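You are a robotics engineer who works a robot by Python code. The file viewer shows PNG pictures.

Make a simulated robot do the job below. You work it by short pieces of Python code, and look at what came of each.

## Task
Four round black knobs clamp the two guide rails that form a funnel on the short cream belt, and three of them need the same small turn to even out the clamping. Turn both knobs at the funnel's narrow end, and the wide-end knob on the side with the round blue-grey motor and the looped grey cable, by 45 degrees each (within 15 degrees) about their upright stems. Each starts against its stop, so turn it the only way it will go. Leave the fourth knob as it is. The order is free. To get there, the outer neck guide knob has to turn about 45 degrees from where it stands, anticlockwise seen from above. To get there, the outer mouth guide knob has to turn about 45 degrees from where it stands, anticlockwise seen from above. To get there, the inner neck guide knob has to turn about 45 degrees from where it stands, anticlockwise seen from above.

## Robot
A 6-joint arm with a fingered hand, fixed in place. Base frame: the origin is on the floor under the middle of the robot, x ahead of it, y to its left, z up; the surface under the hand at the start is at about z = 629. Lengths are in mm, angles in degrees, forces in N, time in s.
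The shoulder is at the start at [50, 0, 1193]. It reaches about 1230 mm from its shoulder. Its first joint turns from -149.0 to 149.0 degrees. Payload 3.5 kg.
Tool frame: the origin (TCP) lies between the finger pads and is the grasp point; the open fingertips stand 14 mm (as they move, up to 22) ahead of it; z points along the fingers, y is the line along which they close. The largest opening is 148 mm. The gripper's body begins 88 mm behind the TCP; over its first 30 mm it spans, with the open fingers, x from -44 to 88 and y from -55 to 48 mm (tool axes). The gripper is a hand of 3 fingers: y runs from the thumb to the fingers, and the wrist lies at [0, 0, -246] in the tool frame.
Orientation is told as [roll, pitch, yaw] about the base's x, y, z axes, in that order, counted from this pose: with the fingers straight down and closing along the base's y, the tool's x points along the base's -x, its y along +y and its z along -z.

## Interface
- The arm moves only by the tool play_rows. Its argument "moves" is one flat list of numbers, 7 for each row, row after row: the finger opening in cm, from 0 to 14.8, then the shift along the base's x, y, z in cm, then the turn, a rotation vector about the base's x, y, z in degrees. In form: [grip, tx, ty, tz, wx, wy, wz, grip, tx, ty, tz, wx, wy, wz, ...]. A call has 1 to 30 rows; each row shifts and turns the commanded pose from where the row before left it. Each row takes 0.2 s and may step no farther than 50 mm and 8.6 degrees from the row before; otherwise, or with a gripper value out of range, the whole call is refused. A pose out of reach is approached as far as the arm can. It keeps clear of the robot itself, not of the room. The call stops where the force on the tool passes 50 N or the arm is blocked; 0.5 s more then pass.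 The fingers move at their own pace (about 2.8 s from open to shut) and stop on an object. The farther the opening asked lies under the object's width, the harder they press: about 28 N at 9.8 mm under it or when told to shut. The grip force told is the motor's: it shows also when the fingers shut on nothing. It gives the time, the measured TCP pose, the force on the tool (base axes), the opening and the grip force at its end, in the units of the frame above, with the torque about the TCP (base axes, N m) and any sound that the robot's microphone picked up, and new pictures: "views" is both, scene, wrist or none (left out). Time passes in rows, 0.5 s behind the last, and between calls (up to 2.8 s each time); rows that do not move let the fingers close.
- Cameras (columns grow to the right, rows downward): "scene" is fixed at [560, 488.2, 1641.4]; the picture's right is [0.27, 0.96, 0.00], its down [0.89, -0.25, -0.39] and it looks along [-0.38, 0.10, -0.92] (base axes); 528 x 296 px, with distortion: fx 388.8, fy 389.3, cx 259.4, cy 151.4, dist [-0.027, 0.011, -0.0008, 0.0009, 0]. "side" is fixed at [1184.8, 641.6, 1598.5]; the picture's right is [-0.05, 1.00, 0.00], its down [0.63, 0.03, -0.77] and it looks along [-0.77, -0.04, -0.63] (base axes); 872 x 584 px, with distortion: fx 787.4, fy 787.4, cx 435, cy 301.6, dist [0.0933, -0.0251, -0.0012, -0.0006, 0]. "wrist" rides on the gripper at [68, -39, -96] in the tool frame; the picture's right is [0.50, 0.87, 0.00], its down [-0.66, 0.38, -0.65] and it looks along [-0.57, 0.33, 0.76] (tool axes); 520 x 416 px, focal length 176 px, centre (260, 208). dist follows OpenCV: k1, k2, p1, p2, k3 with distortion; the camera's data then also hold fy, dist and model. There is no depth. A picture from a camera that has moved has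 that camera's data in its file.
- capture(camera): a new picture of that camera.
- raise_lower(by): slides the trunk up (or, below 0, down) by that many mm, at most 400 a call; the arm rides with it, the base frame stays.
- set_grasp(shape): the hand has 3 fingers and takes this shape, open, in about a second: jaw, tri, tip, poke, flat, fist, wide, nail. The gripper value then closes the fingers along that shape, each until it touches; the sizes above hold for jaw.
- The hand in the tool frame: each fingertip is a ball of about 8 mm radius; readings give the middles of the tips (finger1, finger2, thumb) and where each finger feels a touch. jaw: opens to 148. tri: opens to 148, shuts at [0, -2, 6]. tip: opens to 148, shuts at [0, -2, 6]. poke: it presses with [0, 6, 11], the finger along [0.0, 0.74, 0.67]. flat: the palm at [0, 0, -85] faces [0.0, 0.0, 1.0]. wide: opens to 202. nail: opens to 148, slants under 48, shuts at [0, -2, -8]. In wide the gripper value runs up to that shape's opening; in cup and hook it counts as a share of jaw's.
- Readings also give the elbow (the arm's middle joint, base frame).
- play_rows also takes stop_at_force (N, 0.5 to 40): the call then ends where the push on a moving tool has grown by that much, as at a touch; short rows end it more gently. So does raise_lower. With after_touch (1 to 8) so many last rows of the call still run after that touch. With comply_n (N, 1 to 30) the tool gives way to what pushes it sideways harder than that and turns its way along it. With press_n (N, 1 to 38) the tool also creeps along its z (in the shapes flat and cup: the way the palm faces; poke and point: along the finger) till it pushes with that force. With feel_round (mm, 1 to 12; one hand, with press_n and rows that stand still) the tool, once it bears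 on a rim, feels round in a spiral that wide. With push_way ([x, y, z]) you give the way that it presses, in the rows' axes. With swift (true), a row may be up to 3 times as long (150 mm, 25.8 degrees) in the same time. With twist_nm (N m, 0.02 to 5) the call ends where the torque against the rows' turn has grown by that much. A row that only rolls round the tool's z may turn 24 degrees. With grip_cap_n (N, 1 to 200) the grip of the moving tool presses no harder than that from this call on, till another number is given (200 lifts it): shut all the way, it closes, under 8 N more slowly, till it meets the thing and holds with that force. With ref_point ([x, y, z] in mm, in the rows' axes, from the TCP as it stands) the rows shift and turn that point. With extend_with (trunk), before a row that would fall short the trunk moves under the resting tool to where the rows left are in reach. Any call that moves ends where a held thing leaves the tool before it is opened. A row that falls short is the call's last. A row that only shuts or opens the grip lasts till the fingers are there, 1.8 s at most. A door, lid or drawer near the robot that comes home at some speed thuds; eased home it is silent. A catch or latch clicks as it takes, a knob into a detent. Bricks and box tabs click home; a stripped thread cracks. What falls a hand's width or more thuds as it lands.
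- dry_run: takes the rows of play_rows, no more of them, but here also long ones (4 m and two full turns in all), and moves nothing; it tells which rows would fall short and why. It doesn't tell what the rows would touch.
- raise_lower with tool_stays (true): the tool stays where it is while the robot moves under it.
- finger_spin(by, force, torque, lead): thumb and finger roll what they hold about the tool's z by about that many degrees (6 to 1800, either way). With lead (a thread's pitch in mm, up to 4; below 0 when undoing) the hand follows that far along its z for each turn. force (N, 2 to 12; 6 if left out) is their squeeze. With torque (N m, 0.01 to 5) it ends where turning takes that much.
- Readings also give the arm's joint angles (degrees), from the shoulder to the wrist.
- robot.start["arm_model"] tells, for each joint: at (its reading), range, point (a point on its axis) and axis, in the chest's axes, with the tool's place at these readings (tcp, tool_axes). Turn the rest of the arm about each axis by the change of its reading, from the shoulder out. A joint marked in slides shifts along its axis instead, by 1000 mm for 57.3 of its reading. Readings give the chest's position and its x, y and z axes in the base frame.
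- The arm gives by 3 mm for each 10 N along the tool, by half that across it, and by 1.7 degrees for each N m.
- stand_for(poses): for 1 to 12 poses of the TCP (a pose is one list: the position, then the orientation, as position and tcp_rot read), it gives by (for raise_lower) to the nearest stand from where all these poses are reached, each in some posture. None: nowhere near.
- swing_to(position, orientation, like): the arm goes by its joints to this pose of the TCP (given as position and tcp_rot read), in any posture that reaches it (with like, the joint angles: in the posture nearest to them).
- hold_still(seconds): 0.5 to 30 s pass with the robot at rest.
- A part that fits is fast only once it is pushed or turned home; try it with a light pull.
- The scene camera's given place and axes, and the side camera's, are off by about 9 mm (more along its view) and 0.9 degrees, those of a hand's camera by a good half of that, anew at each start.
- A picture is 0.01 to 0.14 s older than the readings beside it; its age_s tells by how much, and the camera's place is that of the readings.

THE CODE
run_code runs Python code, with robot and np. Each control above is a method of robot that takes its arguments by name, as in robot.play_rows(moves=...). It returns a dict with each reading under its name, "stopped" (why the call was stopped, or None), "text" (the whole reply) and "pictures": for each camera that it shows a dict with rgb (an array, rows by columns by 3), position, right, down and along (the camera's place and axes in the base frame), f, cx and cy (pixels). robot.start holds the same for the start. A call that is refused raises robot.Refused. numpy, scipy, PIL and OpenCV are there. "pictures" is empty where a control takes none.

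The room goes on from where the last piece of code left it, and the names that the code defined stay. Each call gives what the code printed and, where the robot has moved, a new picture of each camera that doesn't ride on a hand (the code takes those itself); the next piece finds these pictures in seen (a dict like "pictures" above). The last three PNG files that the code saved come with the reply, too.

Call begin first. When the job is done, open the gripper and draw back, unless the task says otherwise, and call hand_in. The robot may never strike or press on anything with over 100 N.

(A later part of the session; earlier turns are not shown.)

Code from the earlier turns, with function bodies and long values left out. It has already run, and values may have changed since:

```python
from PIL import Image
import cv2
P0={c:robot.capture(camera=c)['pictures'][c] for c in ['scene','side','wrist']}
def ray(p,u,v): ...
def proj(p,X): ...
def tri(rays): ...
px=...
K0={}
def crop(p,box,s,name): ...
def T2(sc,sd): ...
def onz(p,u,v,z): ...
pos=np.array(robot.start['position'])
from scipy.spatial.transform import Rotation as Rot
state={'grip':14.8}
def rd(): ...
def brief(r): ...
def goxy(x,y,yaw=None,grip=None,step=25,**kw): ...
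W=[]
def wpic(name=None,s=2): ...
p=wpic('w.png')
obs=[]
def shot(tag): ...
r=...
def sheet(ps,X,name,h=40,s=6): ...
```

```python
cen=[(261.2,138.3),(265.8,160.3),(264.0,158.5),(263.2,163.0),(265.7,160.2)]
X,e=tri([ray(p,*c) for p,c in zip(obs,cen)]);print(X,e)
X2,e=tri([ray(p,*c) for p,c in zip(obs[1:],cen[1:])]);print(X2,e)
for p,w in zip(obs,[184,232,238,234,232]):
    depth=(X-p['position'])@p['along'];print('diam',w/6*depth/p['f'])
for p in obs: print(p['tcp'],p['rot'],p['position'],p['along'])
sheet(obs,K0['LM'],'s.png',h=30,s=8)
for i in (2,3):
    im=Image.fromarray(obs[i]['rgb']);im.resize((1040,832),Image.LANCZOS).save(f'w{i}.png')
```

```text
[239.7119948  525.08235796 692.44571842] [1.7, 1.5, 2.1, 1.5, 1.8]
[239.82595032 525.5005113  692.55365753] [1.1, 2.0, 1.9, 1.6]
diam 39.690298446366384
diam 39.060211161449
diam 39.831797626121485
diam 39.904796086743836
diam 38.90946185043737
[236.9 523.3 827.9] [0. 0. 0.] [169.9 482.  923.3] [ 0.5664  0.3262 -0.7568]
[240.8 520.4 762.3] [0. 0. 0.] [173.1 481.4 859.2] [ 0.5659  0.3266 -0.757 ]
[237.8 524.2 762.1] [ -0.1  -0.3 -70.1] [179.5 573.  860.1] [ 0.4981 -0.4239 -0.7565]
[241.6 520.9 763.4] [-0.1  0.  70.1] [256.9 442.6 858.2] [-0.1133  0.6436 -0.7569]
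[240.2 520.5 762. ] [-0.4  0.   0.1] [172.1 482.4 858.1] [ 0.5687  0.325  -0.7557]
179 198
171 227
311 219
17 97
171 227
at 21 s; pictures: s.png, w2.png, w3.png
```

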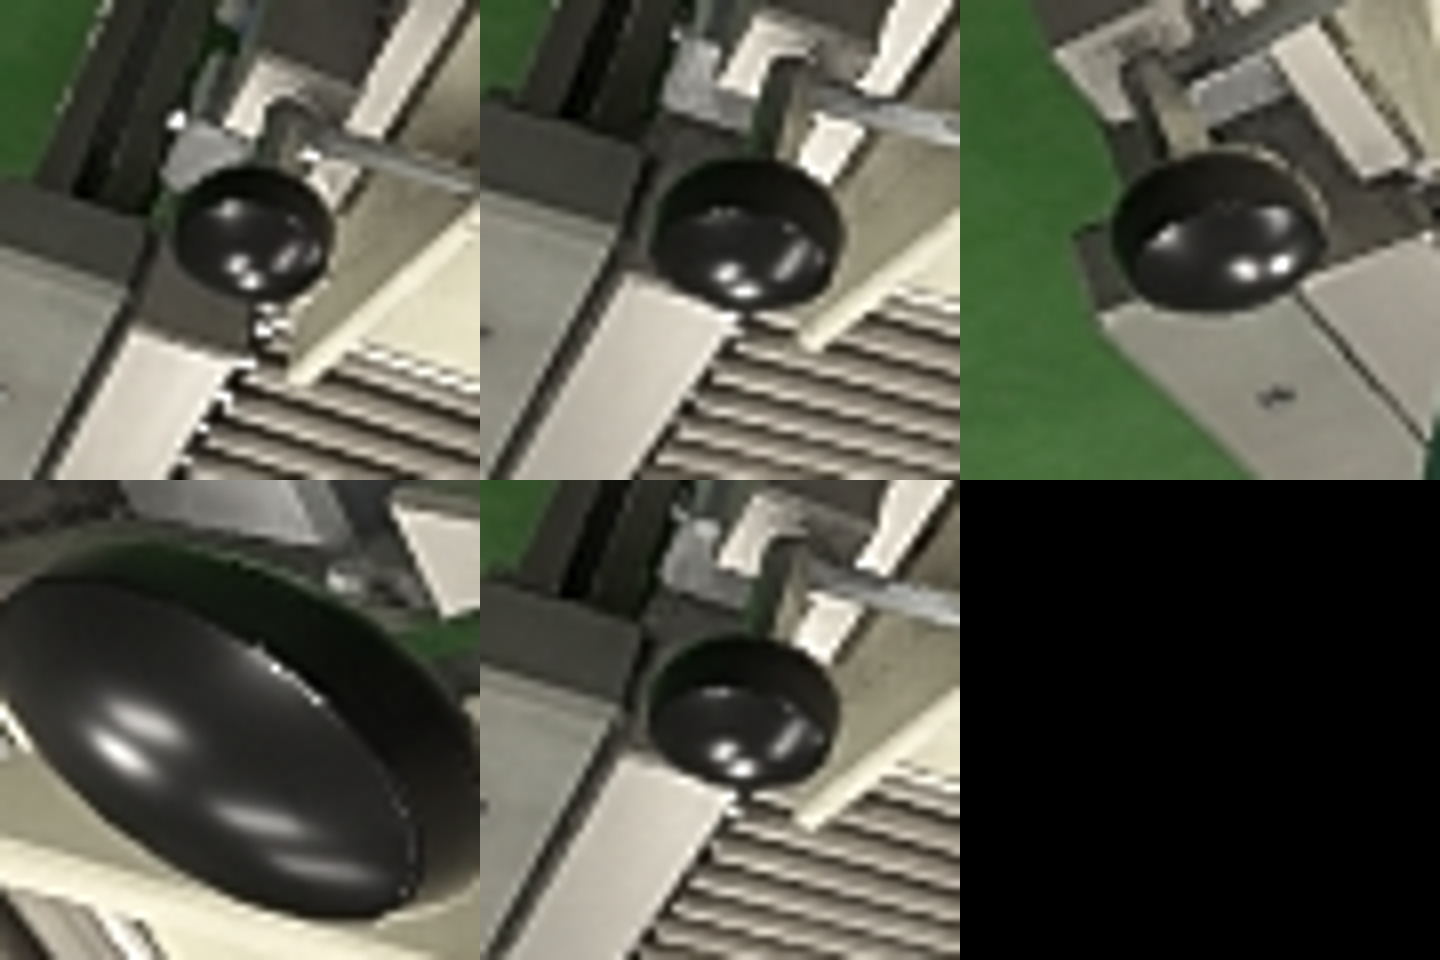

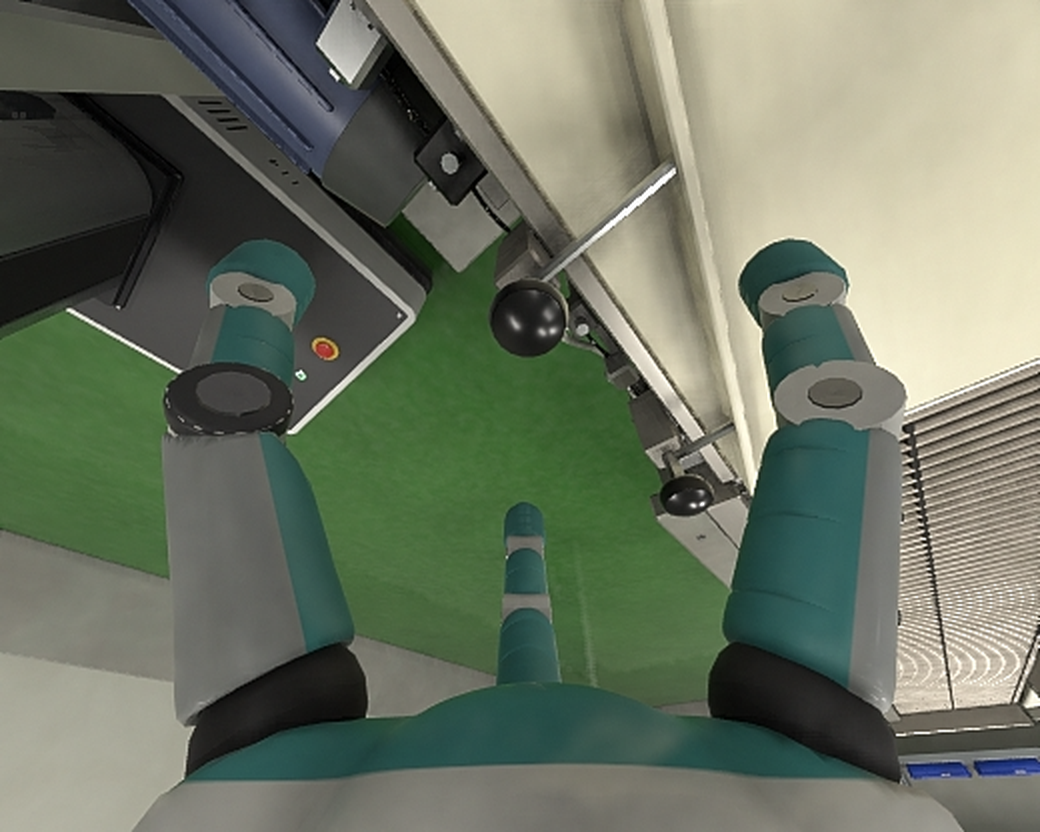

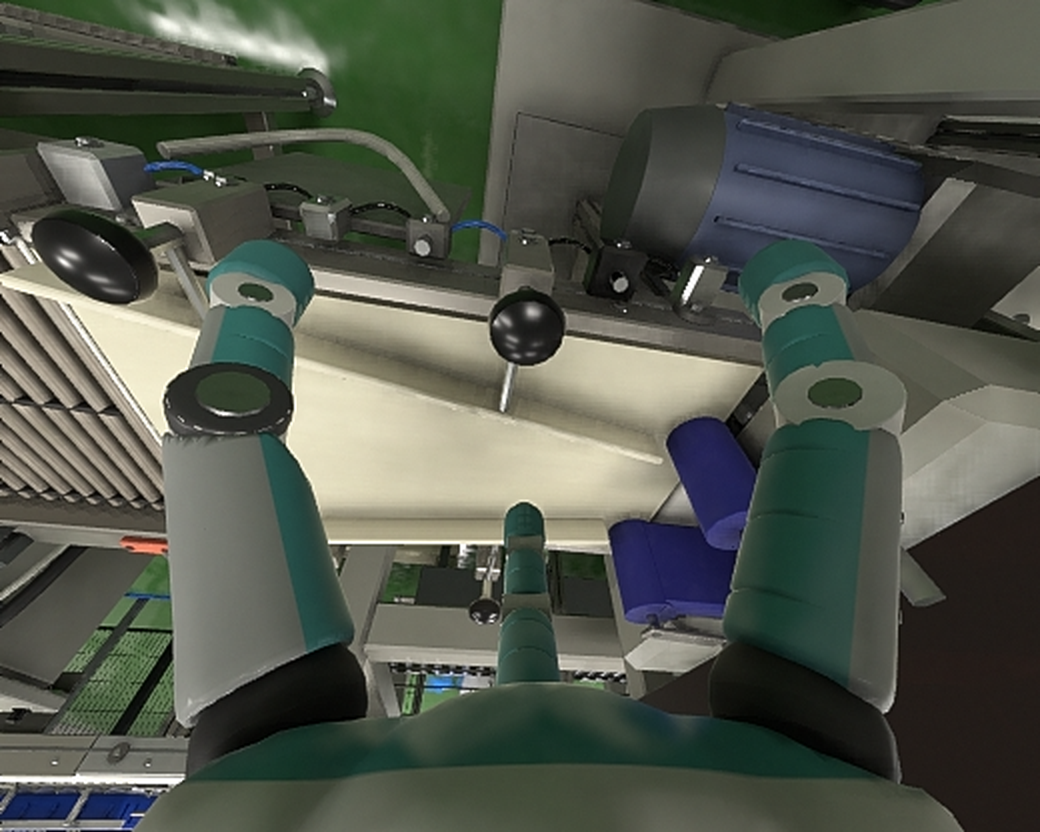

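```python
from scipy.optimize import least_squares
def adj(p,c):
    R=np.array([p['right'],p['down'],p['along']])
    q=dict(p);q['position']=p['position']+c[:3]@R
    R2=Rot.from_rotvec(np.radians(c[3:6])).as_matrix()@R
    q['right'],q['down'],q['along']=R2;return q
M=[(p,'LN',c,.4) for p,c in zip(obs,cen)]
M+=[(p,'LM',c,s) for p,c,s in zip(obs,[(209.9,226.6),(204,255.8),(343.2,247),(47,127.3),(203.4,255.5)],[.4,.4,.4,1.5,.4])]
M+=[(P0['wrist'],k,((v[2][0]+.5)/2-.5,(v[2][1]+.5)/2-.5),.6) for k,v in px.items()]
M+=[(obs[0],'RM',(350.5,273.5),.6),(obs[3],'RN',(242,305),.6)]
names=['LN','RN','LM','RM']
def fit():
    def res(x):
        c=x[:6];Ks=dict(zip(names,x[6:].reshape(4,3)))
        out=[c[:3]/3,c[3:]/.35]
        for p,k,uv,s in M: out.append((proj(adj(p,c),Ks[k])-uv)/s)
        return np.concatenate(out)
    s=least_squares(res,np.concatenate([np.zeros(6)]+[K0[k] for k in names]))
    sd=np.sqrt(np.diag(np.linalg.inv(s.jac.T@s.jac)))
    print('cam',s.x[:6].round(2),sd[:6].round(2));print(s.x[6:].reshape(4,3).round(1));print(sd[6:].reshape(4,3).round(1));print(s.fun[6:].round(1))
    return s.x[:6],dict(zip(names,s.x[6:].reshape(4,3)))
C,K1=fit()
r=robot.play_rows(moves=[6.5,0,0,0,0,0,0]*3);brief(r);state['grip']=6.5
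p=shot('LN65');Image.fromarray(p['rgb']).resize((1040,832),Image.LANCZOS).save('w.png')
crop(robot.capture(camera='side')['pictures']['side'],(310,220,470,420),6,'a.png')
```

```text
cam [-2.47  0.65  0.69  0.48 -0.1  -0.4 ] [0.6  2.14 2.38 0.21 0.18 0.21]
[[240.6 524.  697.8]
 [223.9 893.7 695.8]
 [432.3 523.2 695.8]
 [423.2 892.3 695.1]]
[[0.3 0.3 3.4]
 [1.9 2.6 3.8]
 [2.  0.9 3.5]
 [3.7 4.4 4.6]]
[ 2.5  0.9 -1.9 -0.8  1.4 -1.2  1.9  1.  -3.2  0.6  2.2  1.  -1.  -0.3
  0.  -0.7  0.3 -0.2 -1.2  0.2  0.2 -0.3  0.1 -0.7 -0.6 -0.4 -0.3  1.
  0.2 -0.8 -0.4  0.3]
{'stopped': None, 'position': [240.2, 520.5, 762.0], 'tcp_rot': [-0.4, 0.0, 0.1], 'wrist_force': [-0.1, 0.2, 0.1], 'ft_torque': [-0.02, 0.03, 0.03], 'finger_gap': 64.7, 'gripper_force': 0.1, 'fingertips': [[35.4, 19.9, 5.1], [-34.8, 20.0, 6.0], [-0.2, -39.7, 6.3]], 'joint angles': [-70.0, 0.0, 2.9, 3.7, -0.2, -90.2, -20.1]}
at 24 s; pictures: scene, side, w.png, a.png
```

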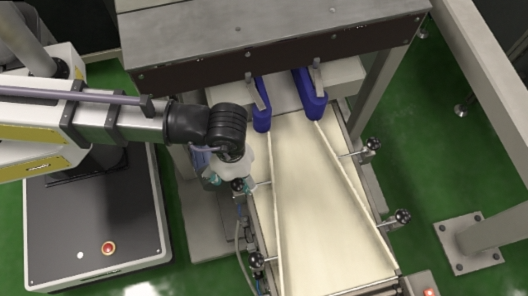

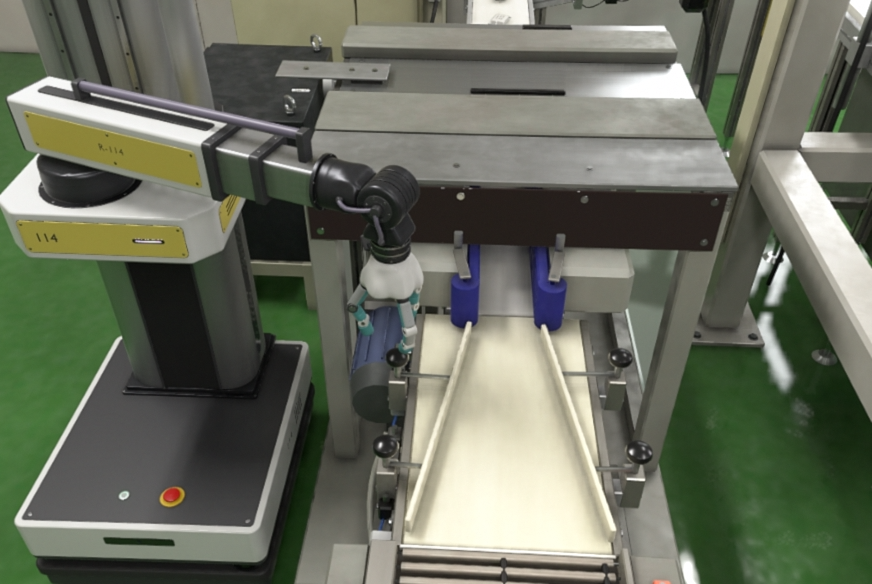

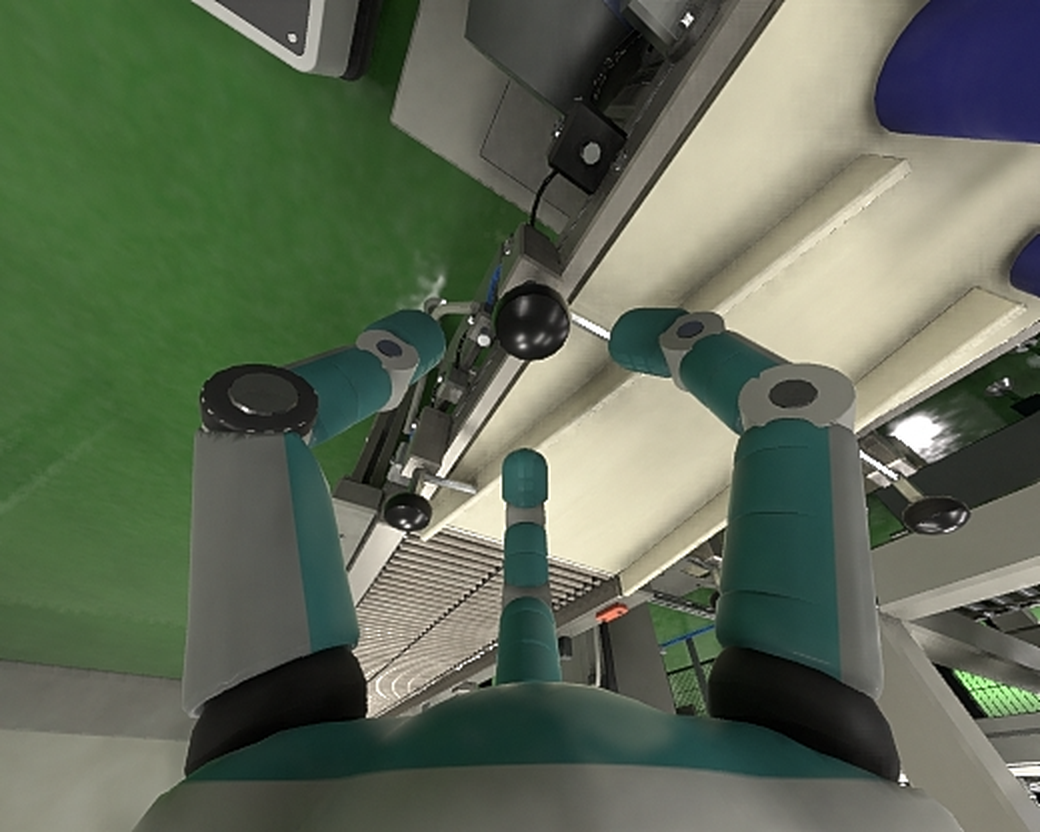

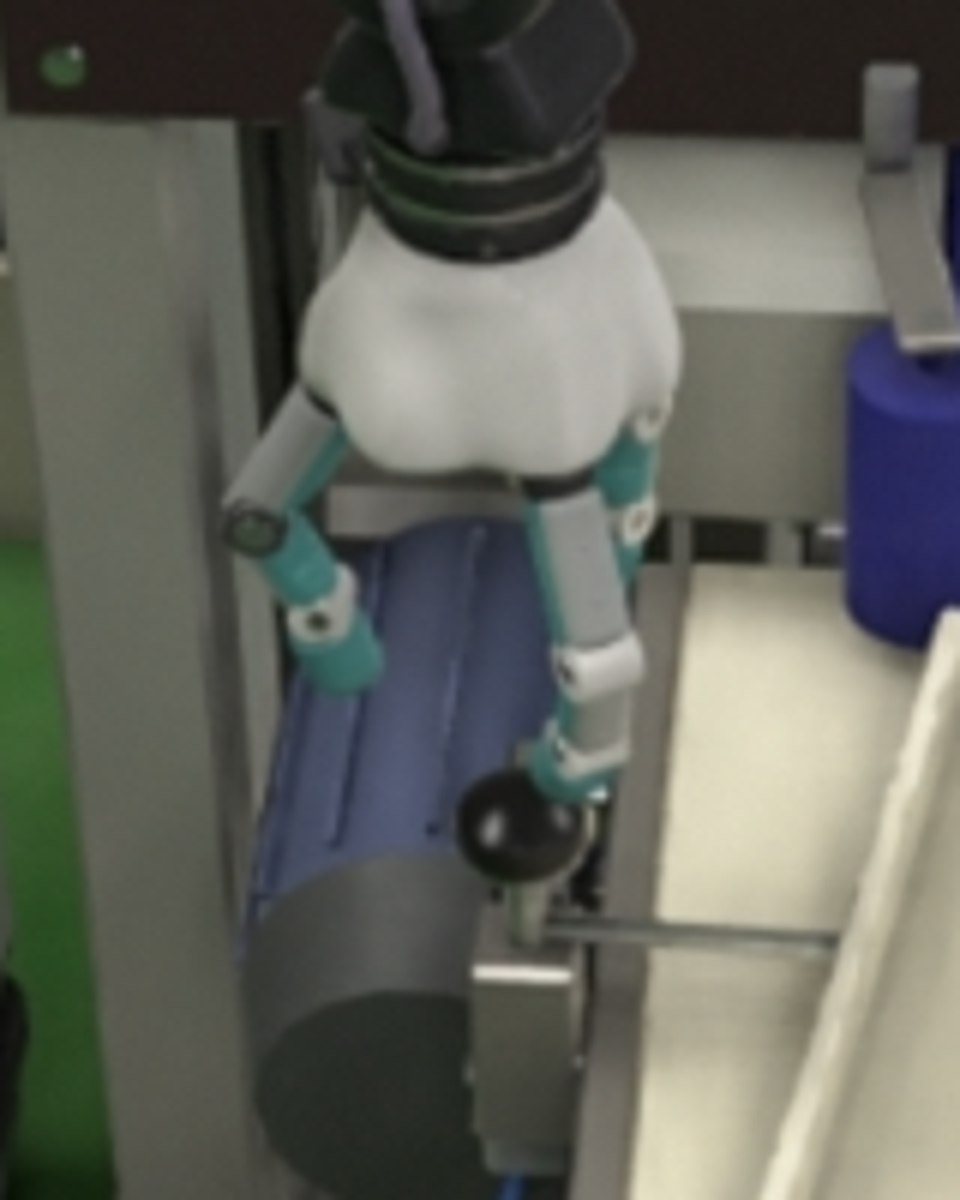

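```python
def fine(x,y,yaw=None,tol=0.8,n=4):
    for i in range(n):
        r=rd();p=np.array(r['position'])
        if np.hypot(x-p[0],y-p[1])<tol and (yaw is None or abs(yaw-r['tcp_rot'][2])<0.7): break
        goxy(x,y,yaw)
    r=rd();print('at',r['position'],r['tcp_rot']);return r
r=robot.play_rows(moves=[0.3,0,0,0,0,0,0]*3);brief(r);state['grip']=0.3
fine(240.6,524)
p=shot('LNshut');Image.fromarray(p['rgb']).resize((1040,832),Image.LANCZOS).save('w.png')
r=robot.raise_lower(by=-25,stop_at_force=3);brief(r)
fine(240.6,524)
r=robot.raise_lower(by=-24,stop_at_force=3);print(r['text'])
```

```text
{'stopped': None, 'position': [240.2, 520.5, 762.0], 'tcp_rot': [-0.4, 0.0, 0.1], 'wrist_force': [1.1, -0.4, -0.8], 'ft_torque': [0.01, 0.01, 0.0], 'finger_gap': 3.7, 'gripper_force': 0.0, 'fingertips': [[8.2, 5.0, 6.4], [-8.8, 5.2, 6.8], [0.1, -9.8, 5.8]], 'joint angles': [-70.0, 0.0, 2.9, 3.7, -0.2, -90.2, -20.1]}
at [238.6, 524.8, 761.9] [-0.4, 0.0, 0.1]
{'stopped': None, 'position': [239.0, 525.1, 736.9], 'tcp_rot': [-0.4, 0.0, 0.1], 'wrist_force': [0.4, -0.5, 0.6], 'ft_torque': [0.02, -0.03, 0.03], 'finger_gap': 3.6, 'gripper_force': 0.1, 'fingertips': [[8.2, 5.0, 6.4], [-8.8, 5.2, 6.8], [0.1, -9.8, 5.8]], 'joint angles': [-70.3, 0.0, 3.0, 3.7, -0.2, -90.2, -19.9]}
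at [240.2, 523.5, 737.8] [-0.4, 0.0, 0.1]
time_s: 40.4
position: [240.2, 523.1, 724.7]
tcp_rot: [-0.3, 0.0, 0.1]
wrist_force: [-0.4, 0.5, 5.0]
ft_torque: [0.03, 0.0, -0.03]
finger_gap: 3.9
gripper_force: 0.1
shape: jaw
fingertips: [[8.2, 5.0, 6.4], [-8.9, 4.4, 5.9], [0.1, -9.8, 5.8]]
touch: [[6.2, 4.9, 14.9], [-6.3, 6.1, 14.5], -]
joint angles: [-70.1, 0.0, 3.0, 3.7, -0.2, -90.1, -20.1]
elbow: [205.7, 430.6, 970.2]
trunk travel left (down, up): [-485.0, 485.0]
chest position: [1.0, 0.8, 970.5]
chest axes: [[1.0, 0.0, 0.0001], [0.0, 1.0, 0.0], [-0.0001, 0.0, 1.0]]
stopped: the force on the tool changed by as much as was asked; the commanded pose is now the measured one
at 40 s; pictures: scene, side, w.png
```

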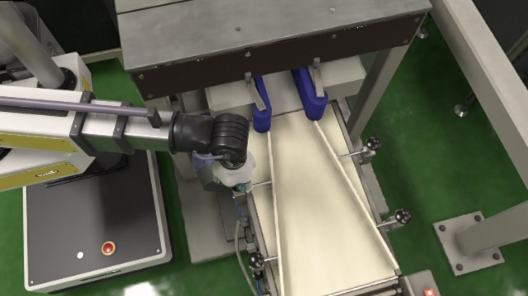

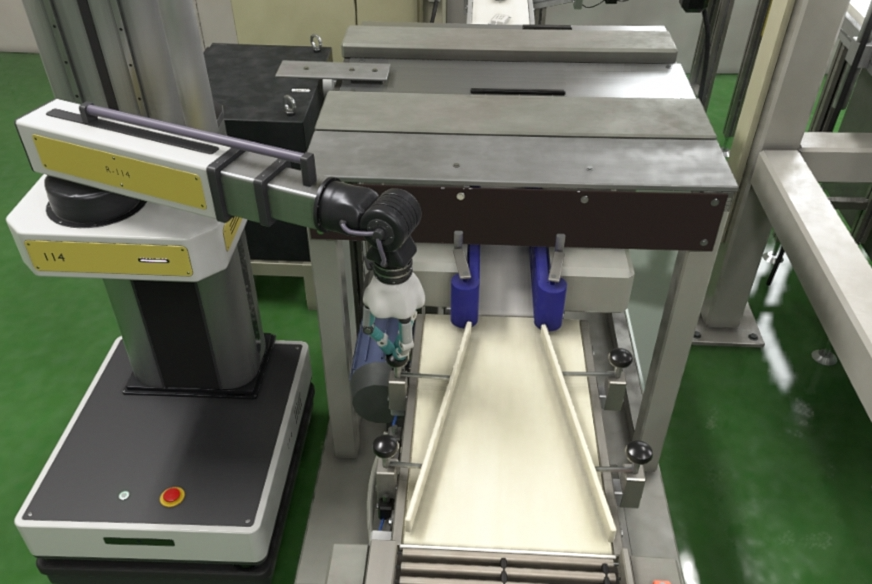

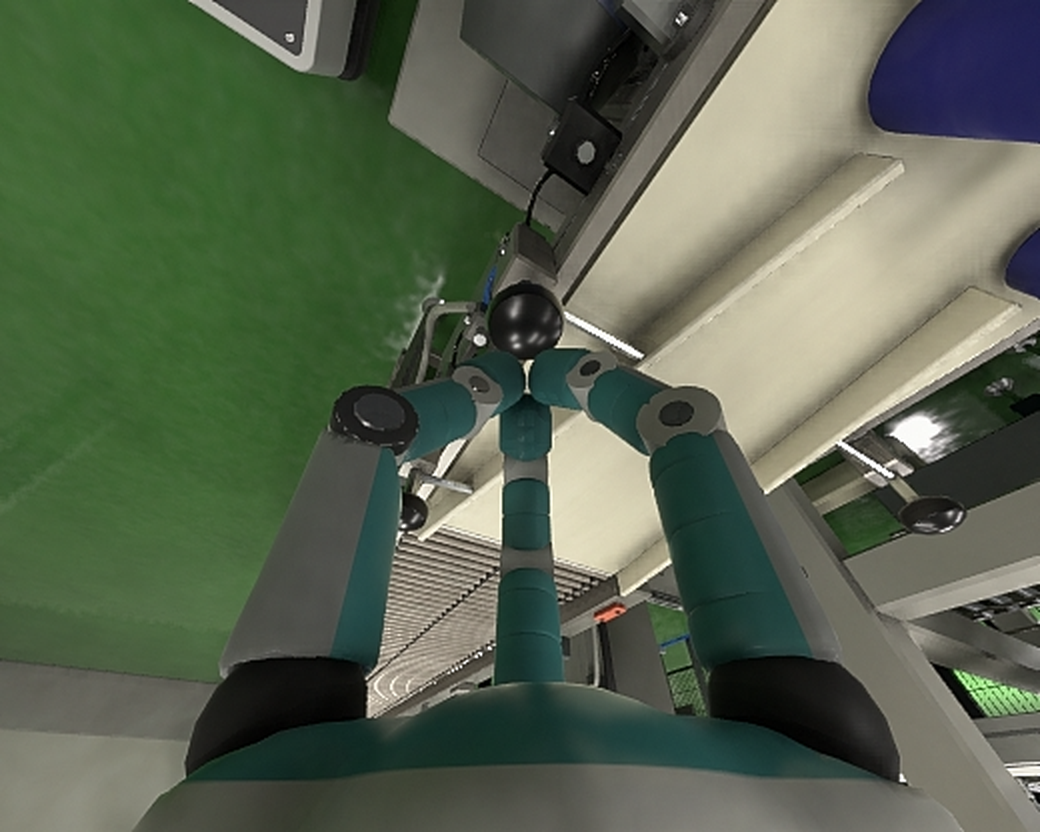

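```python
def goz(z,tol=0.8,**kw):
    for i in range(3):
        r=rd();d=z-r['position'][2]
        if abs(d)<tol:break
        r=robot.raise_lower(by=float(d),**kw)
        if r['stopped']: print('STOP',r['stopped']);break
    return r
robot.raise_lower(by=12)
robot.play_rows(moves=[6.5,0,0,0,0,0,0]*2);state['grip']=6.5
fine(240.6,524,-22)
r=goz(702.5,stop_at_force=4);brief(r)
fine(240.6,524,-22)
p=shot('LNaround');Image.fromarray(p['rgb']).resize((1040,832),Image.LANCZOS).save('w.png')
print(proj(adj(p,C),K1['LN']))
r=robot.hold_still(seconds=1.5);print(r['text'])
```

```text
at [241.5, 525.4, 736.3] [-0.3, -0.1, -22.1]
{'stopped': None, 'position': [241.6, 525.4, 702.1], 'tcp_rot': [-0.3, -0.1, -22.1], 'wrist_force': [0.5, 0.0, 0.4], 'ft_torque': [-0.02, 0.02, -0.02], 'finger_gap': 65.4, 'gripper_force': 0.1, 'fingertips': [[35.1, 20.6, 5.0], [-34.4, 20.1, 6.1], [0.1, -40.3, 5.9]], 'joint angles': [-70.0, 0.0, 3.1, 3.8, -0.2, -90.3, 2.1]}
at [240.9, 523.7, 702.1] [-0.3, -0.1, -22.1]
[265.8322332  195.78652434]
time_s: 58.3
position: [240.9, 523.7, 702.1]
tcp_rot: [-0.3, -0.1, -22.1]
wrist_force: [0.1, 0.0, 0.1]
mean force: [-0.08, -0.02, 0.01]
ft_torque: [0.0, 0.01, 0.03]
finger_gap: 65.4
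gripper_force: 0.0
shape: jaw
fingertips: [[35.1, 20.6, 5.0], [-34.4, 20.1, 6.1], [0.1, -40.3, 5.9]]
joint angles: [-70.0, 0.0, 3.0, 3.7, -0.2, -90.3, 2.1]
elbow: [209.7, 432.2, 947.8]
trunk travel left (down, up): [-463.0, 507.0]
chest position: [-0.0, -0.0, 948.1]
chest axes: [[1.0, 0.0, 0.0], [0.0, 1.0, -0.0001], [0.0, 0.0001, 1.0]]
at 58 s; pictures: scene, side, w.png
```

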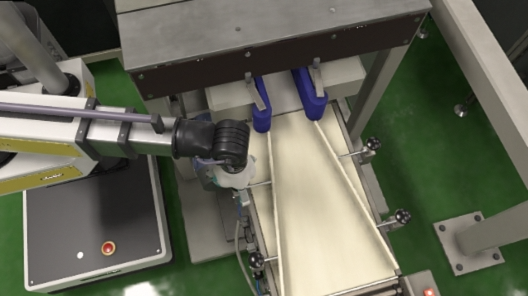

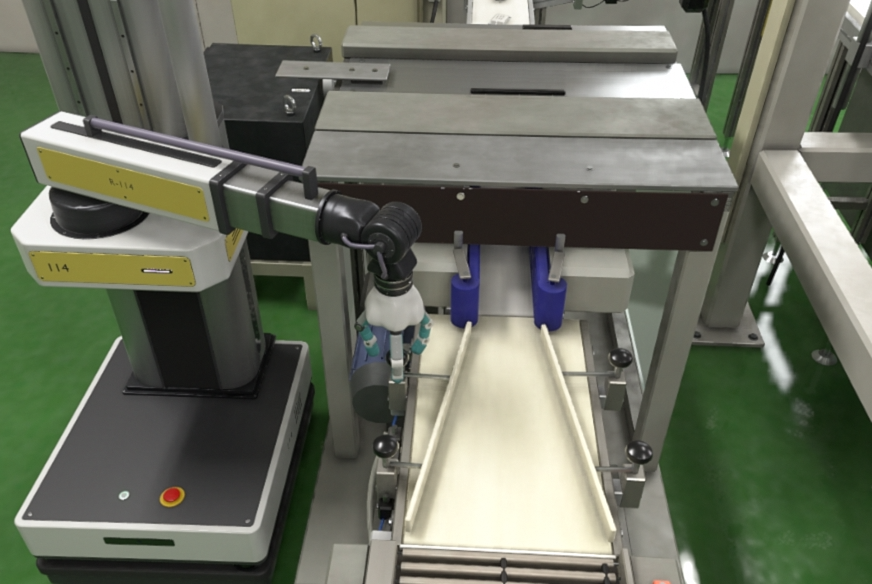

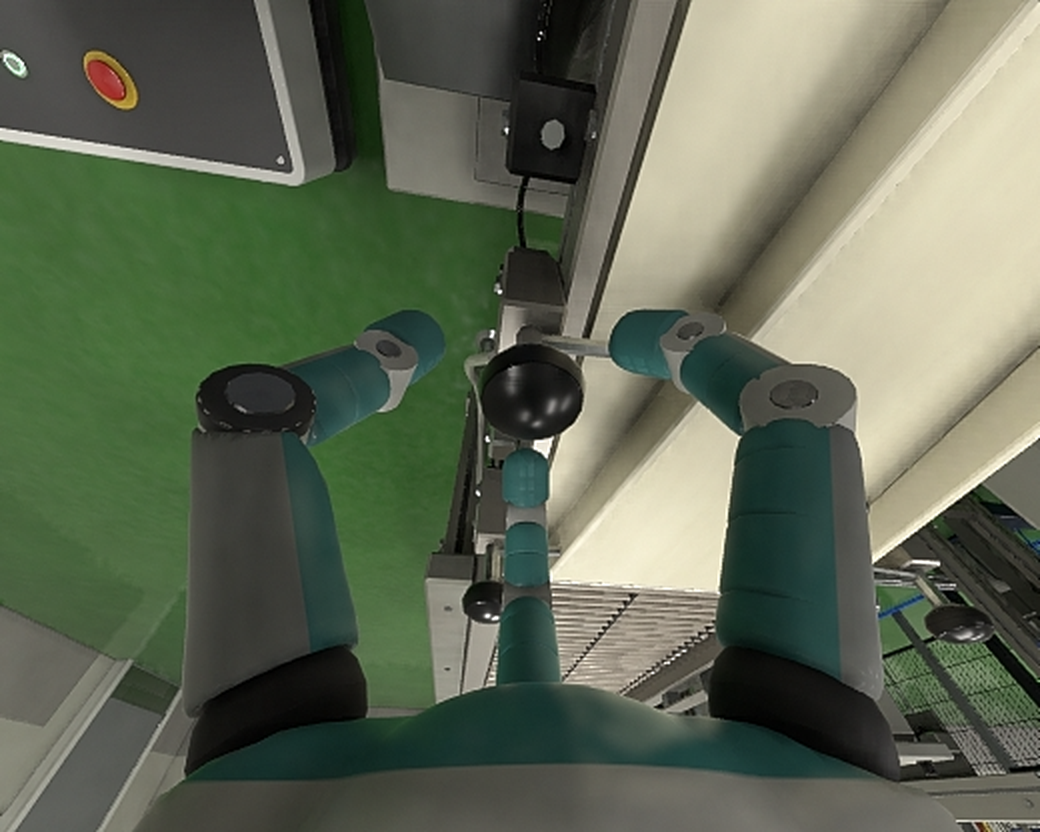

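```python
r=robot.play_rows(moves=[2.5,0,0,0,0,0,0]*6,grip_cap_n=8);print(r['text']);state['grip']=2.5
p=wpic('w.png');crop(p,(205,140,325,260),8,'a.png')
```

```text
time_s: 60.5
position: [240.7, 523.9, 702.1]
tcp_rot: [-0.3, -0.1, -22.1]
wrist_force: [0.3, 0.6, 0.2]
mean force: [-0.54, 0.15, -0.02]
ft_torque: [0.01, 0.0, 0.0]
finger_gap: 36.2
gripper_force: 5.7
shape: jaw
fingertips: [[23.7, 13.4, 5.7], [-21.6, 12.9, 4.9], [-0.3, -24.5, 5.8]]
touch: [[18.8, 10.7, 5.3], [-17.0, 8.7, 5.0], [-0.4, -18.9, 4.9]]
joint angles: [-70.0, 0.0, 3.0, 3.7, -0.1, -90.3, 2.1]
elbow: [209.7, 432.2, 947.8]
joints allow a turn about the tool's z of: [170.0, -170.0]
trunk travel left (down, up): [-463.0, 507.0]
chest position: [-0.0, 0.1, 948.1]
chest axes: [[1.0, 0.0, 0.0001], [0.0, 1.0, -0.0002], [-0.0001, 0.0002, 1.0]]
at 61 s; pictures: scene, side, w.png, a.png
```

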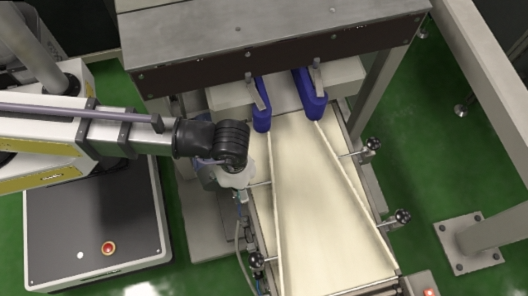

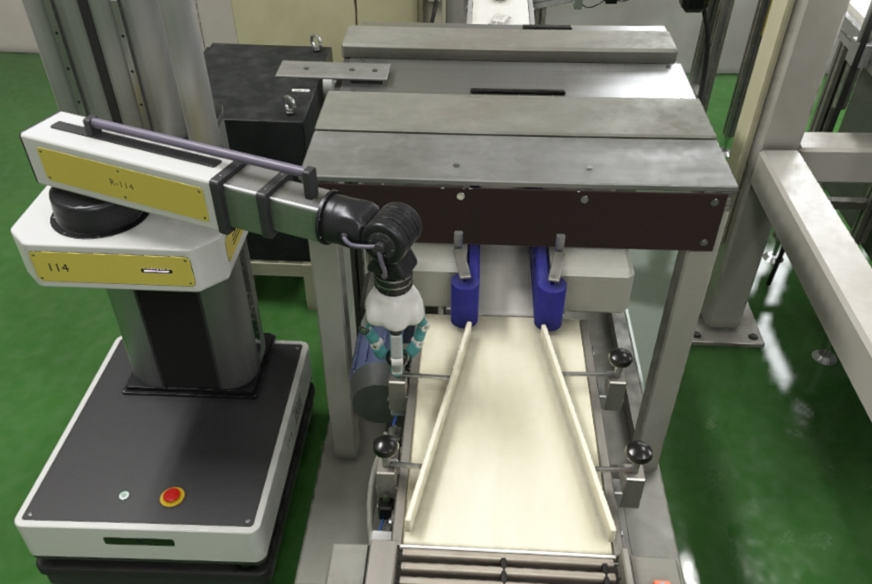

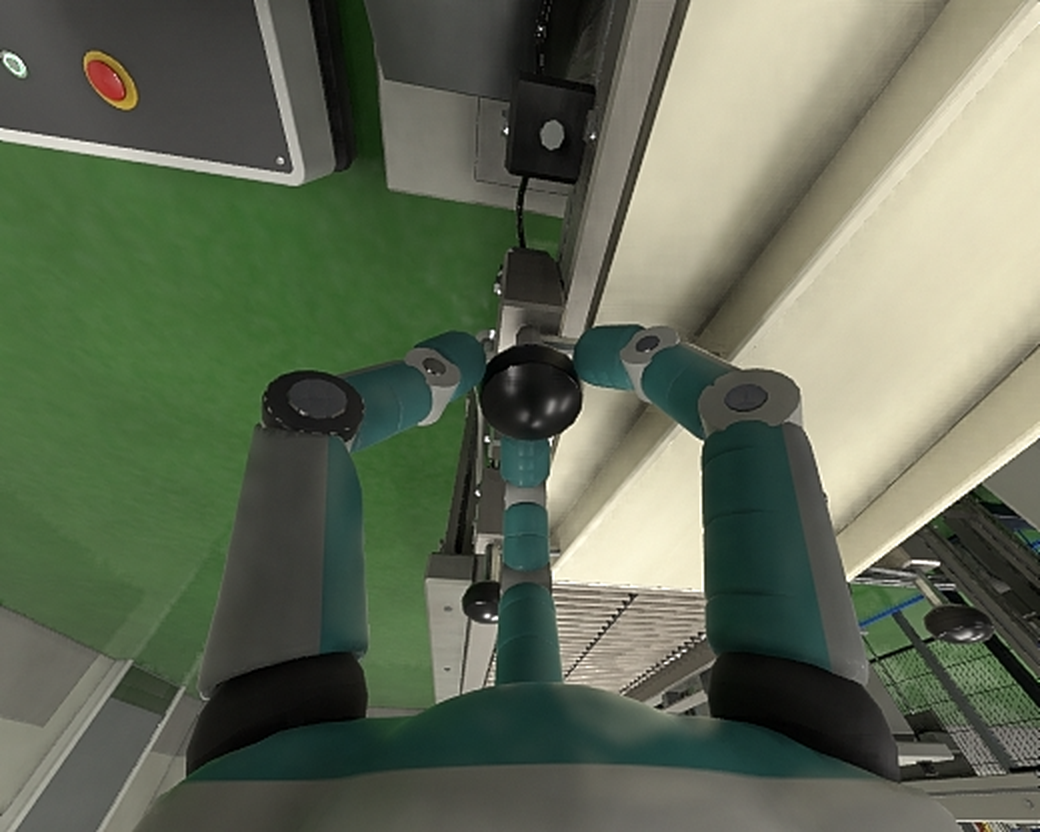

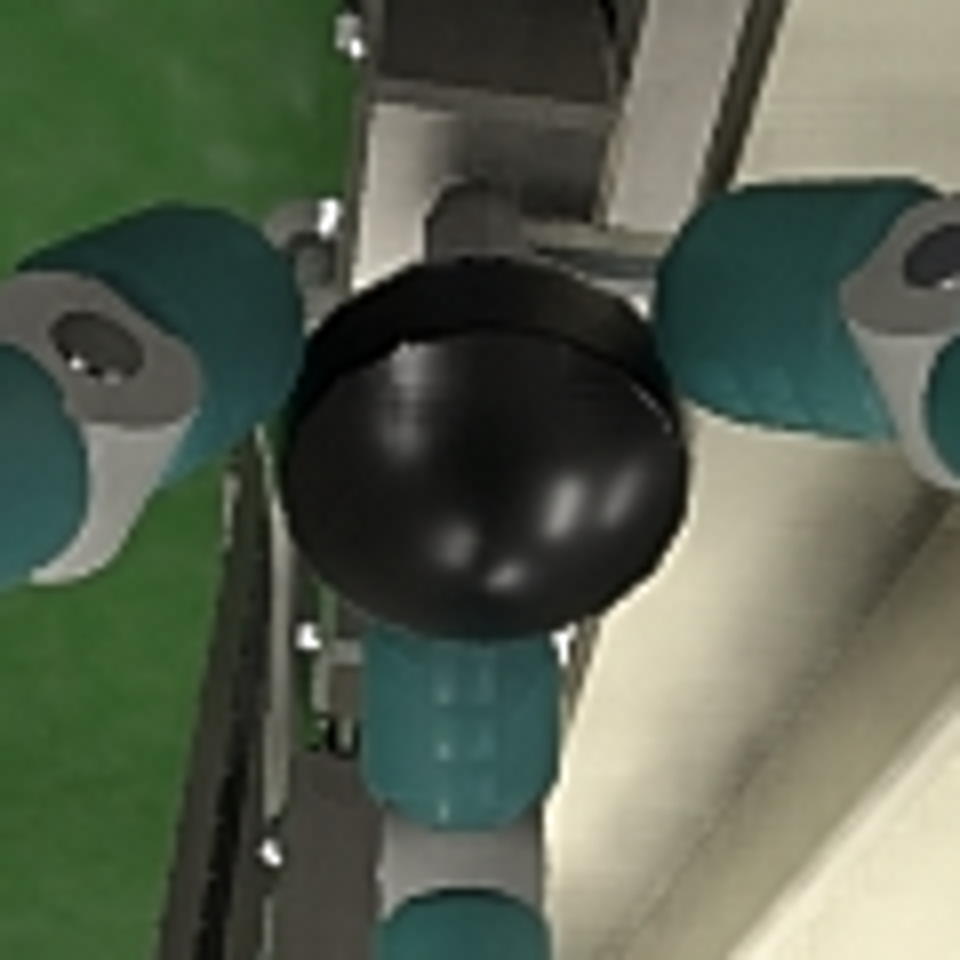

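```python
def line(r):
    print(r['position'],r['tcp_rot'],'F',r.get('mean force',r['wrist_force']),'T',r['ft_torque'],'gap',r['finger_gap'],r['gripper_force'],'tips',r['fingertips'],'touch',r.get('touch'),r['stopped'],[ (k,v) for k,v in r.items() if 'sound' in k or 'heard' in k])
r=robot.play_rows(moves=[2.0,0,0,0,0,0,0]*6,grip_cap_n=200);line(r);state['grip']=2.0
seq={'LN':[wpic()]}
def turn(k,deg,ctr,tw=0.8):
    r=rd();ref=[float(ctr[0]-r['position'][0]),float(ctr[1]-r['position'][1]),0.0]
    n=int(max(1,np.ceil(abs(deg)/2.5)))
    r=robot.play_rows(moves=[state['grip'],0,0,0,0,0,deg/n]*n,ref_point=ref,twist_nm=tw);line(r)
    seq[k].append(wpic());return r
for i in range(3):
    r=turn('LN',3.5,(240.1,525.4))
    if r['stopped']:break
print(r['text'])
```

```text
[240.6, 523.8, 701.9] [-0.4, -0.2, -22.1] F [-1.17, 0.38, -0.12] T [0.0, 0.03, -0.01] gap 36.2 19.9 tips [[22.9, 13.5, 4.8], [-21.2, 11.4, 4.8], [-0.8, -24.0, 4.9]] touch [[18.5, 11.1, 5.0], [-17.1, 9.1, 5.5], [-0.6, -19.0, 5.1]] None []
[240.4, 523.9, 701.8] [-0.4, -0.2, -18.6] F [-0.5, 0.2, -1.4] T [-0.04, 0.01, -0.08] gap 36.2 28.1 tips [[21.8, 14.5, 4.5], [-22.0, 11.6, 4.4], [-0.3, -23.1, 4.5]] touch [[17.9, 12.2, 4.8], [-17.0, 9.4, 5.4], [0.8, -18.8, 4.9]] None []
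[240.6, 523.0, 702.0] [-0.4, -0.1, -15.3] F [-3.6, -0.5, -2.8] T [0.0, 0.01, -0.3] gap 36.2 27.9 tips [[20.8, 14.2, 4.9], [-21.6, 9.7, 5.2], [-0.3, -23.1, 4.5]] touch [[16.6, 11.9, 5.0], [-18.2, 8.4, 4.9], [1.0, -18.2, 5.4]] None []
[241.1, 523.0, 702.1] [-0.7, 0.0, -12.1] F [-2.3, 0.0, -1.2] T [-0.05, 0.01, -0.31] gap 35.9 28.1 tips [[21.5, 13.8, 4.7], [-20.9, 10.4, 4.8], [-0.3, -23.1, 4.5]] touch [[17.5, 11.5, 4.7], [-16.4, 8.3, 4.7], [1.6, -19.3, 5.0]] None []
time_s: 65.6
position: [241.1, 523.0, 702.1]
tcp_rot: [-0.7, 0.0, -12.1]
wrist_force: [-2.3, 0.0, -1.2]
ft_torque: [-0.05, 0.01, -0.31]
finger_gap: 35.9
gripper_force: 28.1
shape: jaw
fingertips: [[21.5, 13.8, 4.7], [-20.9, 10.4, 4.8], [-0.3, -23.1, 4.5]]
touch: [[17.5, 11.5, 4.7], [-16.4, 8.3, 4.7], [1.6, -19.3, 5.0]]
joint angles: [-70.1, 0.0, 3.1, 3.8, -0.2, -90.5, -7.8]
elbow: [206.8, 431.9, 946.6]
joints allow a turn about the tool's z of: [180.0, -160.0]
trunk travel left (down, up): [-463.0, 507.0]
chest position: [-0.0, 0.4, 948.1]
chest axes: [[1.0, -0.0001, 0.0], [0.0001, 1.0, -0.0005], [0.0, 0.0005, 1.0]]
at 66 s; pictures: scene, side
```

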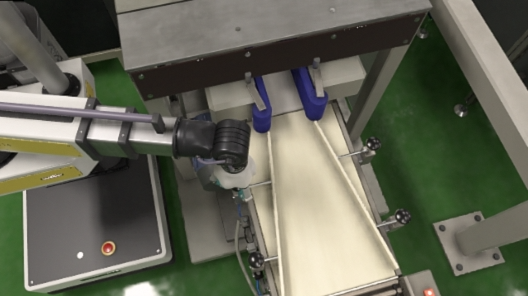

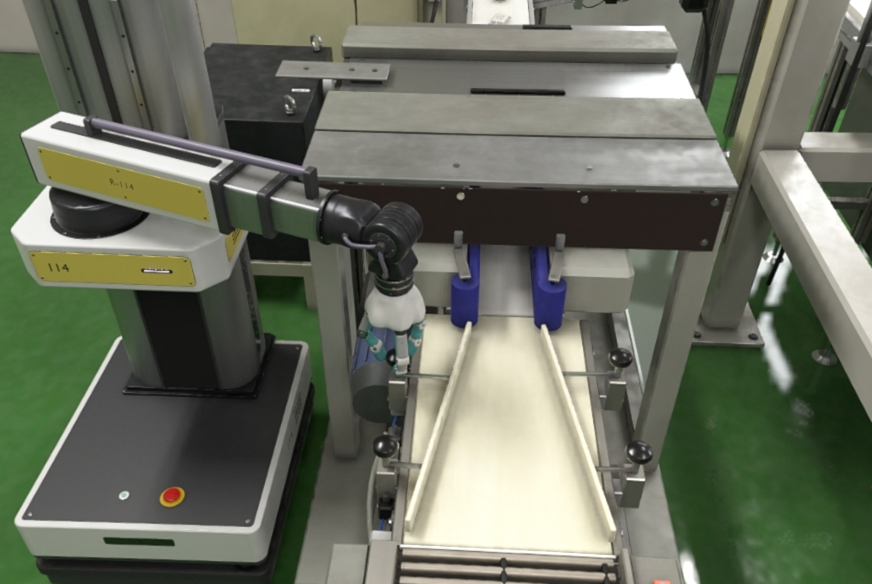

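```python
def ksheet(ps,name,box=(232,164,298,226),s=11,g=0.5,cols=2):
    ims=[]
    for p in ps:
        a=p['rgb'][box[1]:box[3],box[0]:box[2]].astype(float)/255
        a=np.clip(a*2.2,0,1)**g
        ims.append(np.array(Image.fromarray((a*255).astype(np.uint8)).resize(((box[2]-box[0])*s,(box[3]-box[1])*s),Image.BICUBIC)))
    while len(ims)%cols: ims.append(np.zeros_like(ims[0]))
    Image.fromarray(np.vstack([np.hstack(ims[i:i+cols]) for i in range(0,len(ims),cols)])).save(name)
ksheet(seq['LN'],'s.png',g=0.8)
```

```text
at 66 s; pictures: s.png
```

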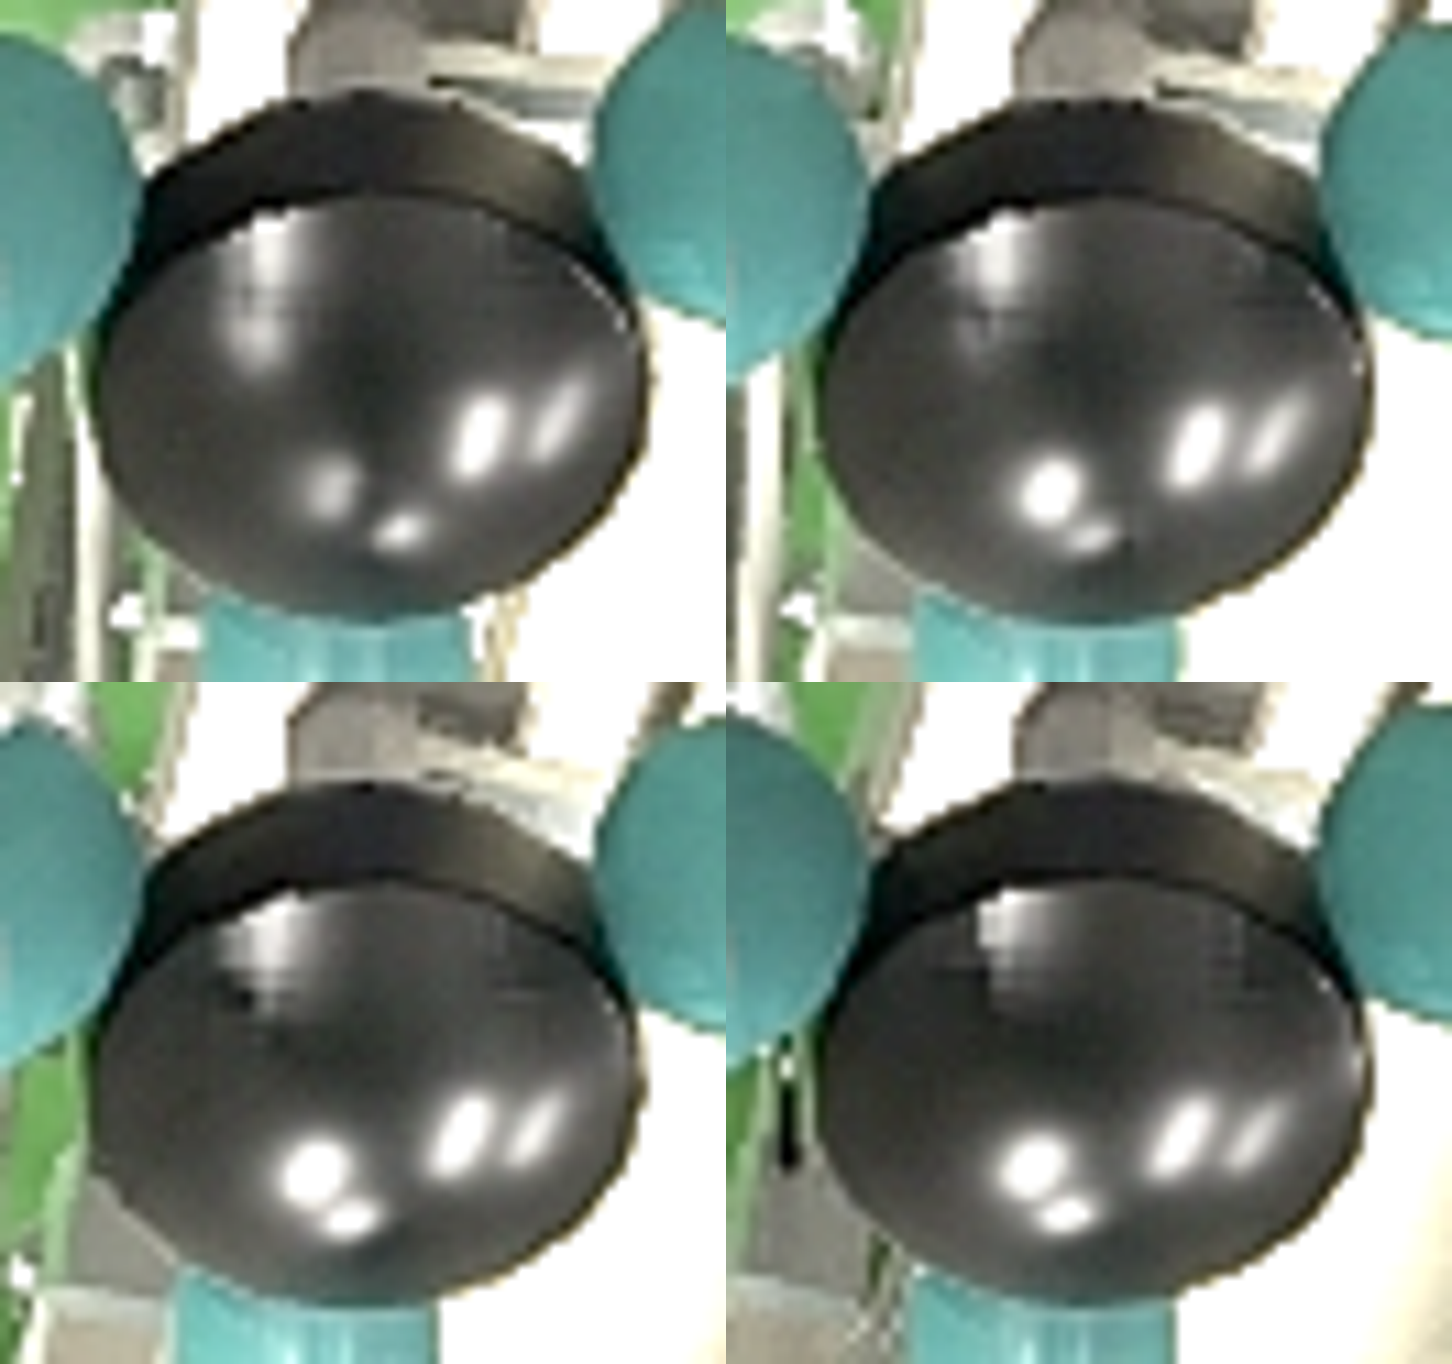

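```python
from scipy.ndimage import map_coordinates, gaussian_filter
import matplotlib; matplotlib.use('Agg'); import matplotlib.pyplot as plt
def rim(p,ctr,zr,span=50,R=19.3):
    q=adj(p,C);g=(p['rgb'].astype(float)/255).mean(2)**1.5
    a0=np.degrees(np.arctan2(q['position'][1]-ctr[1],q['position'][0]-ctr[0]))
    A=a0+np.arange(-span,span+.1,1.0);rr=np.arange(R-4,R+4,.05);out=[];con=[]
    for a in A:
        X=np.c_[ctr[0]+rr*np.cos(np.radians(a)),ctr[1]+rr*np.sin(np.radians(a)),np.full(len(rr),zr)]
        uv=proj(q,X);v=map_coordinates(g,[uv[:,1],uv[:,0]],order=3,prefilter=True)
        d=np.gradient(np.log(v.clip(0)+.05));i=np.argmax(d)
        lo=v[max(i-28,0)];hi=v[min(i+28,len(v)-1)]
        seg=(v[max(i-28,0):i+29]-lo)/(hi-lo+1e-6)
        out.append(rr[min(i+28,len(v)-1)]-.05*seg.sum());con.append(hi-lo)
    return A,np.array(out),np.array(con),a0
fig,ax=plt.subplots(2,1,figsize=(12,10))
for i,p in enumerate(seq['LN']):
    A,r_,con,a0=rim(p,(240.1,525.4),692)
    t=np.radians(A-a0);B=np.c_[np.ones_like(t),np.cos(t),np.sin(t)]
    res=r_-B@np.linalg.lstsq(B,r_,rcond=None)[0]
    ax[0].plot(A-a0,res+i*.7);ax[1].plot(A,res+i*.7);print(a0,r_.mean())
for a in ax:a.grid()
plt.savefig('pl.png')
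```

```text
Traceback (most recent call last):
  File "code14", line 3, in <module>
    import matplotlib; matplotlib.use('Agg'); import matplotlib.pyplot as plt
    ^^^^^^^^^^^^^^^^^
ModuleNotFoundError: No module named 'matplotlib'
at 66 s; pictures: none, as the robot has not moved
```

```python
def rim(p,ctr,zr,span=50,R=19.3):
    q=adj(p,C);g=(p['rgb'].astype(float)/255).mean(2)
    a0=np.degrees(np.arctan2(q['position'][1]-ctr[1],q['position'][0]-ctr[0]))
    A=a0+np.arange(-span,span+.1,1.0);rr=np.arange(R-5,R+5,.05);out=[];con=[]
    for a in A:
        X=np.c_[ctr[0]+rr*np.cos(np.radians(a)),ctr[1]+rr*np.sin(np.radians(a)),np.full(len(rr),zr)]
        uv=proj(q,X);v=map_coordinates(g,[uv[:,1],uv[:,0]],order=3,prefilter=True)
        d=np.gradient(np.log(v.clip(0)+.15));i=np.argmax(d)
        dd=np.gradient(v);j0=max(i-22,0);w=dd[j0:i+23].clip(0)**2
        out.append((rr[j0:i+23]*w).sum()/w.sum());con.append(dd[i])
    return A,np.array(out),np.array(con),a0
def plot(curves,name,xr,W_=900,H_=900,yr=None):
    im=np.full((H_,W_,3),255,np.uint8)
    ys=np.concatenate([c[1] for c in curves]);yr=yr or (ys.min()-.1,ys.max()+.1)
    fx=lambda x:(np.array(x)-xr[0])/(xr[1]-xr[0])*W_;fy=lambda y:H_-(np.array(y)-yr[0])/(yr[1]-yr[0])*H_
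    for x in np.arange(np.ceil(xr[0]/10)*10,xr[1],10):
        cv2.line(im,(int(fx(x)),0),(int(fx(x)),H_),(210,210,210),1);cv2.putText(im,str(int(x)),(int(fx(x)),H_-5),0,.4,(0,0,0))
    cols=[(200,0,0),(0,130,0),(0,0,220),(200,120,0),(150,0,150)]
    for i,(x,y) in enumerate(curves):
        cv2.polylines(im,[np.c_[fx(x),fy(y)].astype(np.int32)],False,cols[i%5],2,cv2.LINE_AA)
    Image.fromarray(im).save(name)
def rimplot(ps,ctr,zr=692,name='pl.png'):
    cs=[]
    for i,p in enumerate(ps):
        A,r_,con,a0=rim(p,ctr,zr)
        t=np.radians(A-a0);B=np.c_[np.ones_like(t),np.cos(t),np.sin(t)]
        res=r_-B@np.linalg.lstsq(B,r_,rcond=None)[0]
        ph={}
        for N in (12,14,16,18,20):
            BB=np.c_[B,np.cos(N*t),np.sin(N*t)];c=np.linalg.lstsq(BB,r_,rcond=None)[0]
            ph[N]=(round(float(np.hypot(c[3],c[4])),2),round(float(np.degrees(np.arctan2(c[4],c[3]))/N),1))
        cs.append((A-a0,res.clip(-.6,.6)+i*.8));print(round(a0,1),r_.mean().round(2),ph)
    plot(cs,name,(-55,55))
rimplot(seq['LN'],(240.1,525.4))
```

```text
-168.2 17.01 {12: (1.19, 12.4), 14: (0.78, 10.4), 16: (0.43, 10.9), 18: (0.56, -7.8), 20: (0.61, -6.3)}
-164.9 16.76 {12: (0.61, 13.4), 14: (0.53, -12.3), 16: (0.56, -11.1), 18: (0.33, 8.4), 20: (0.22, 1.1)}
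-162.5 17.04 {12: (0.91, 9.2), 14: (0.43, 9.4), 16: (0.56, -10.2), 18: (0.87, -9.0), 20: (0.85, -8.8)}
-159.7 15.96 {12: (1.15, 5.4), 14: (1.12, 4.1), 16: (0.94, 3.4), 18: (0.62, 4.6), 20: (0.46, 4.8)}
at 66 s; pictures: pl.png
```

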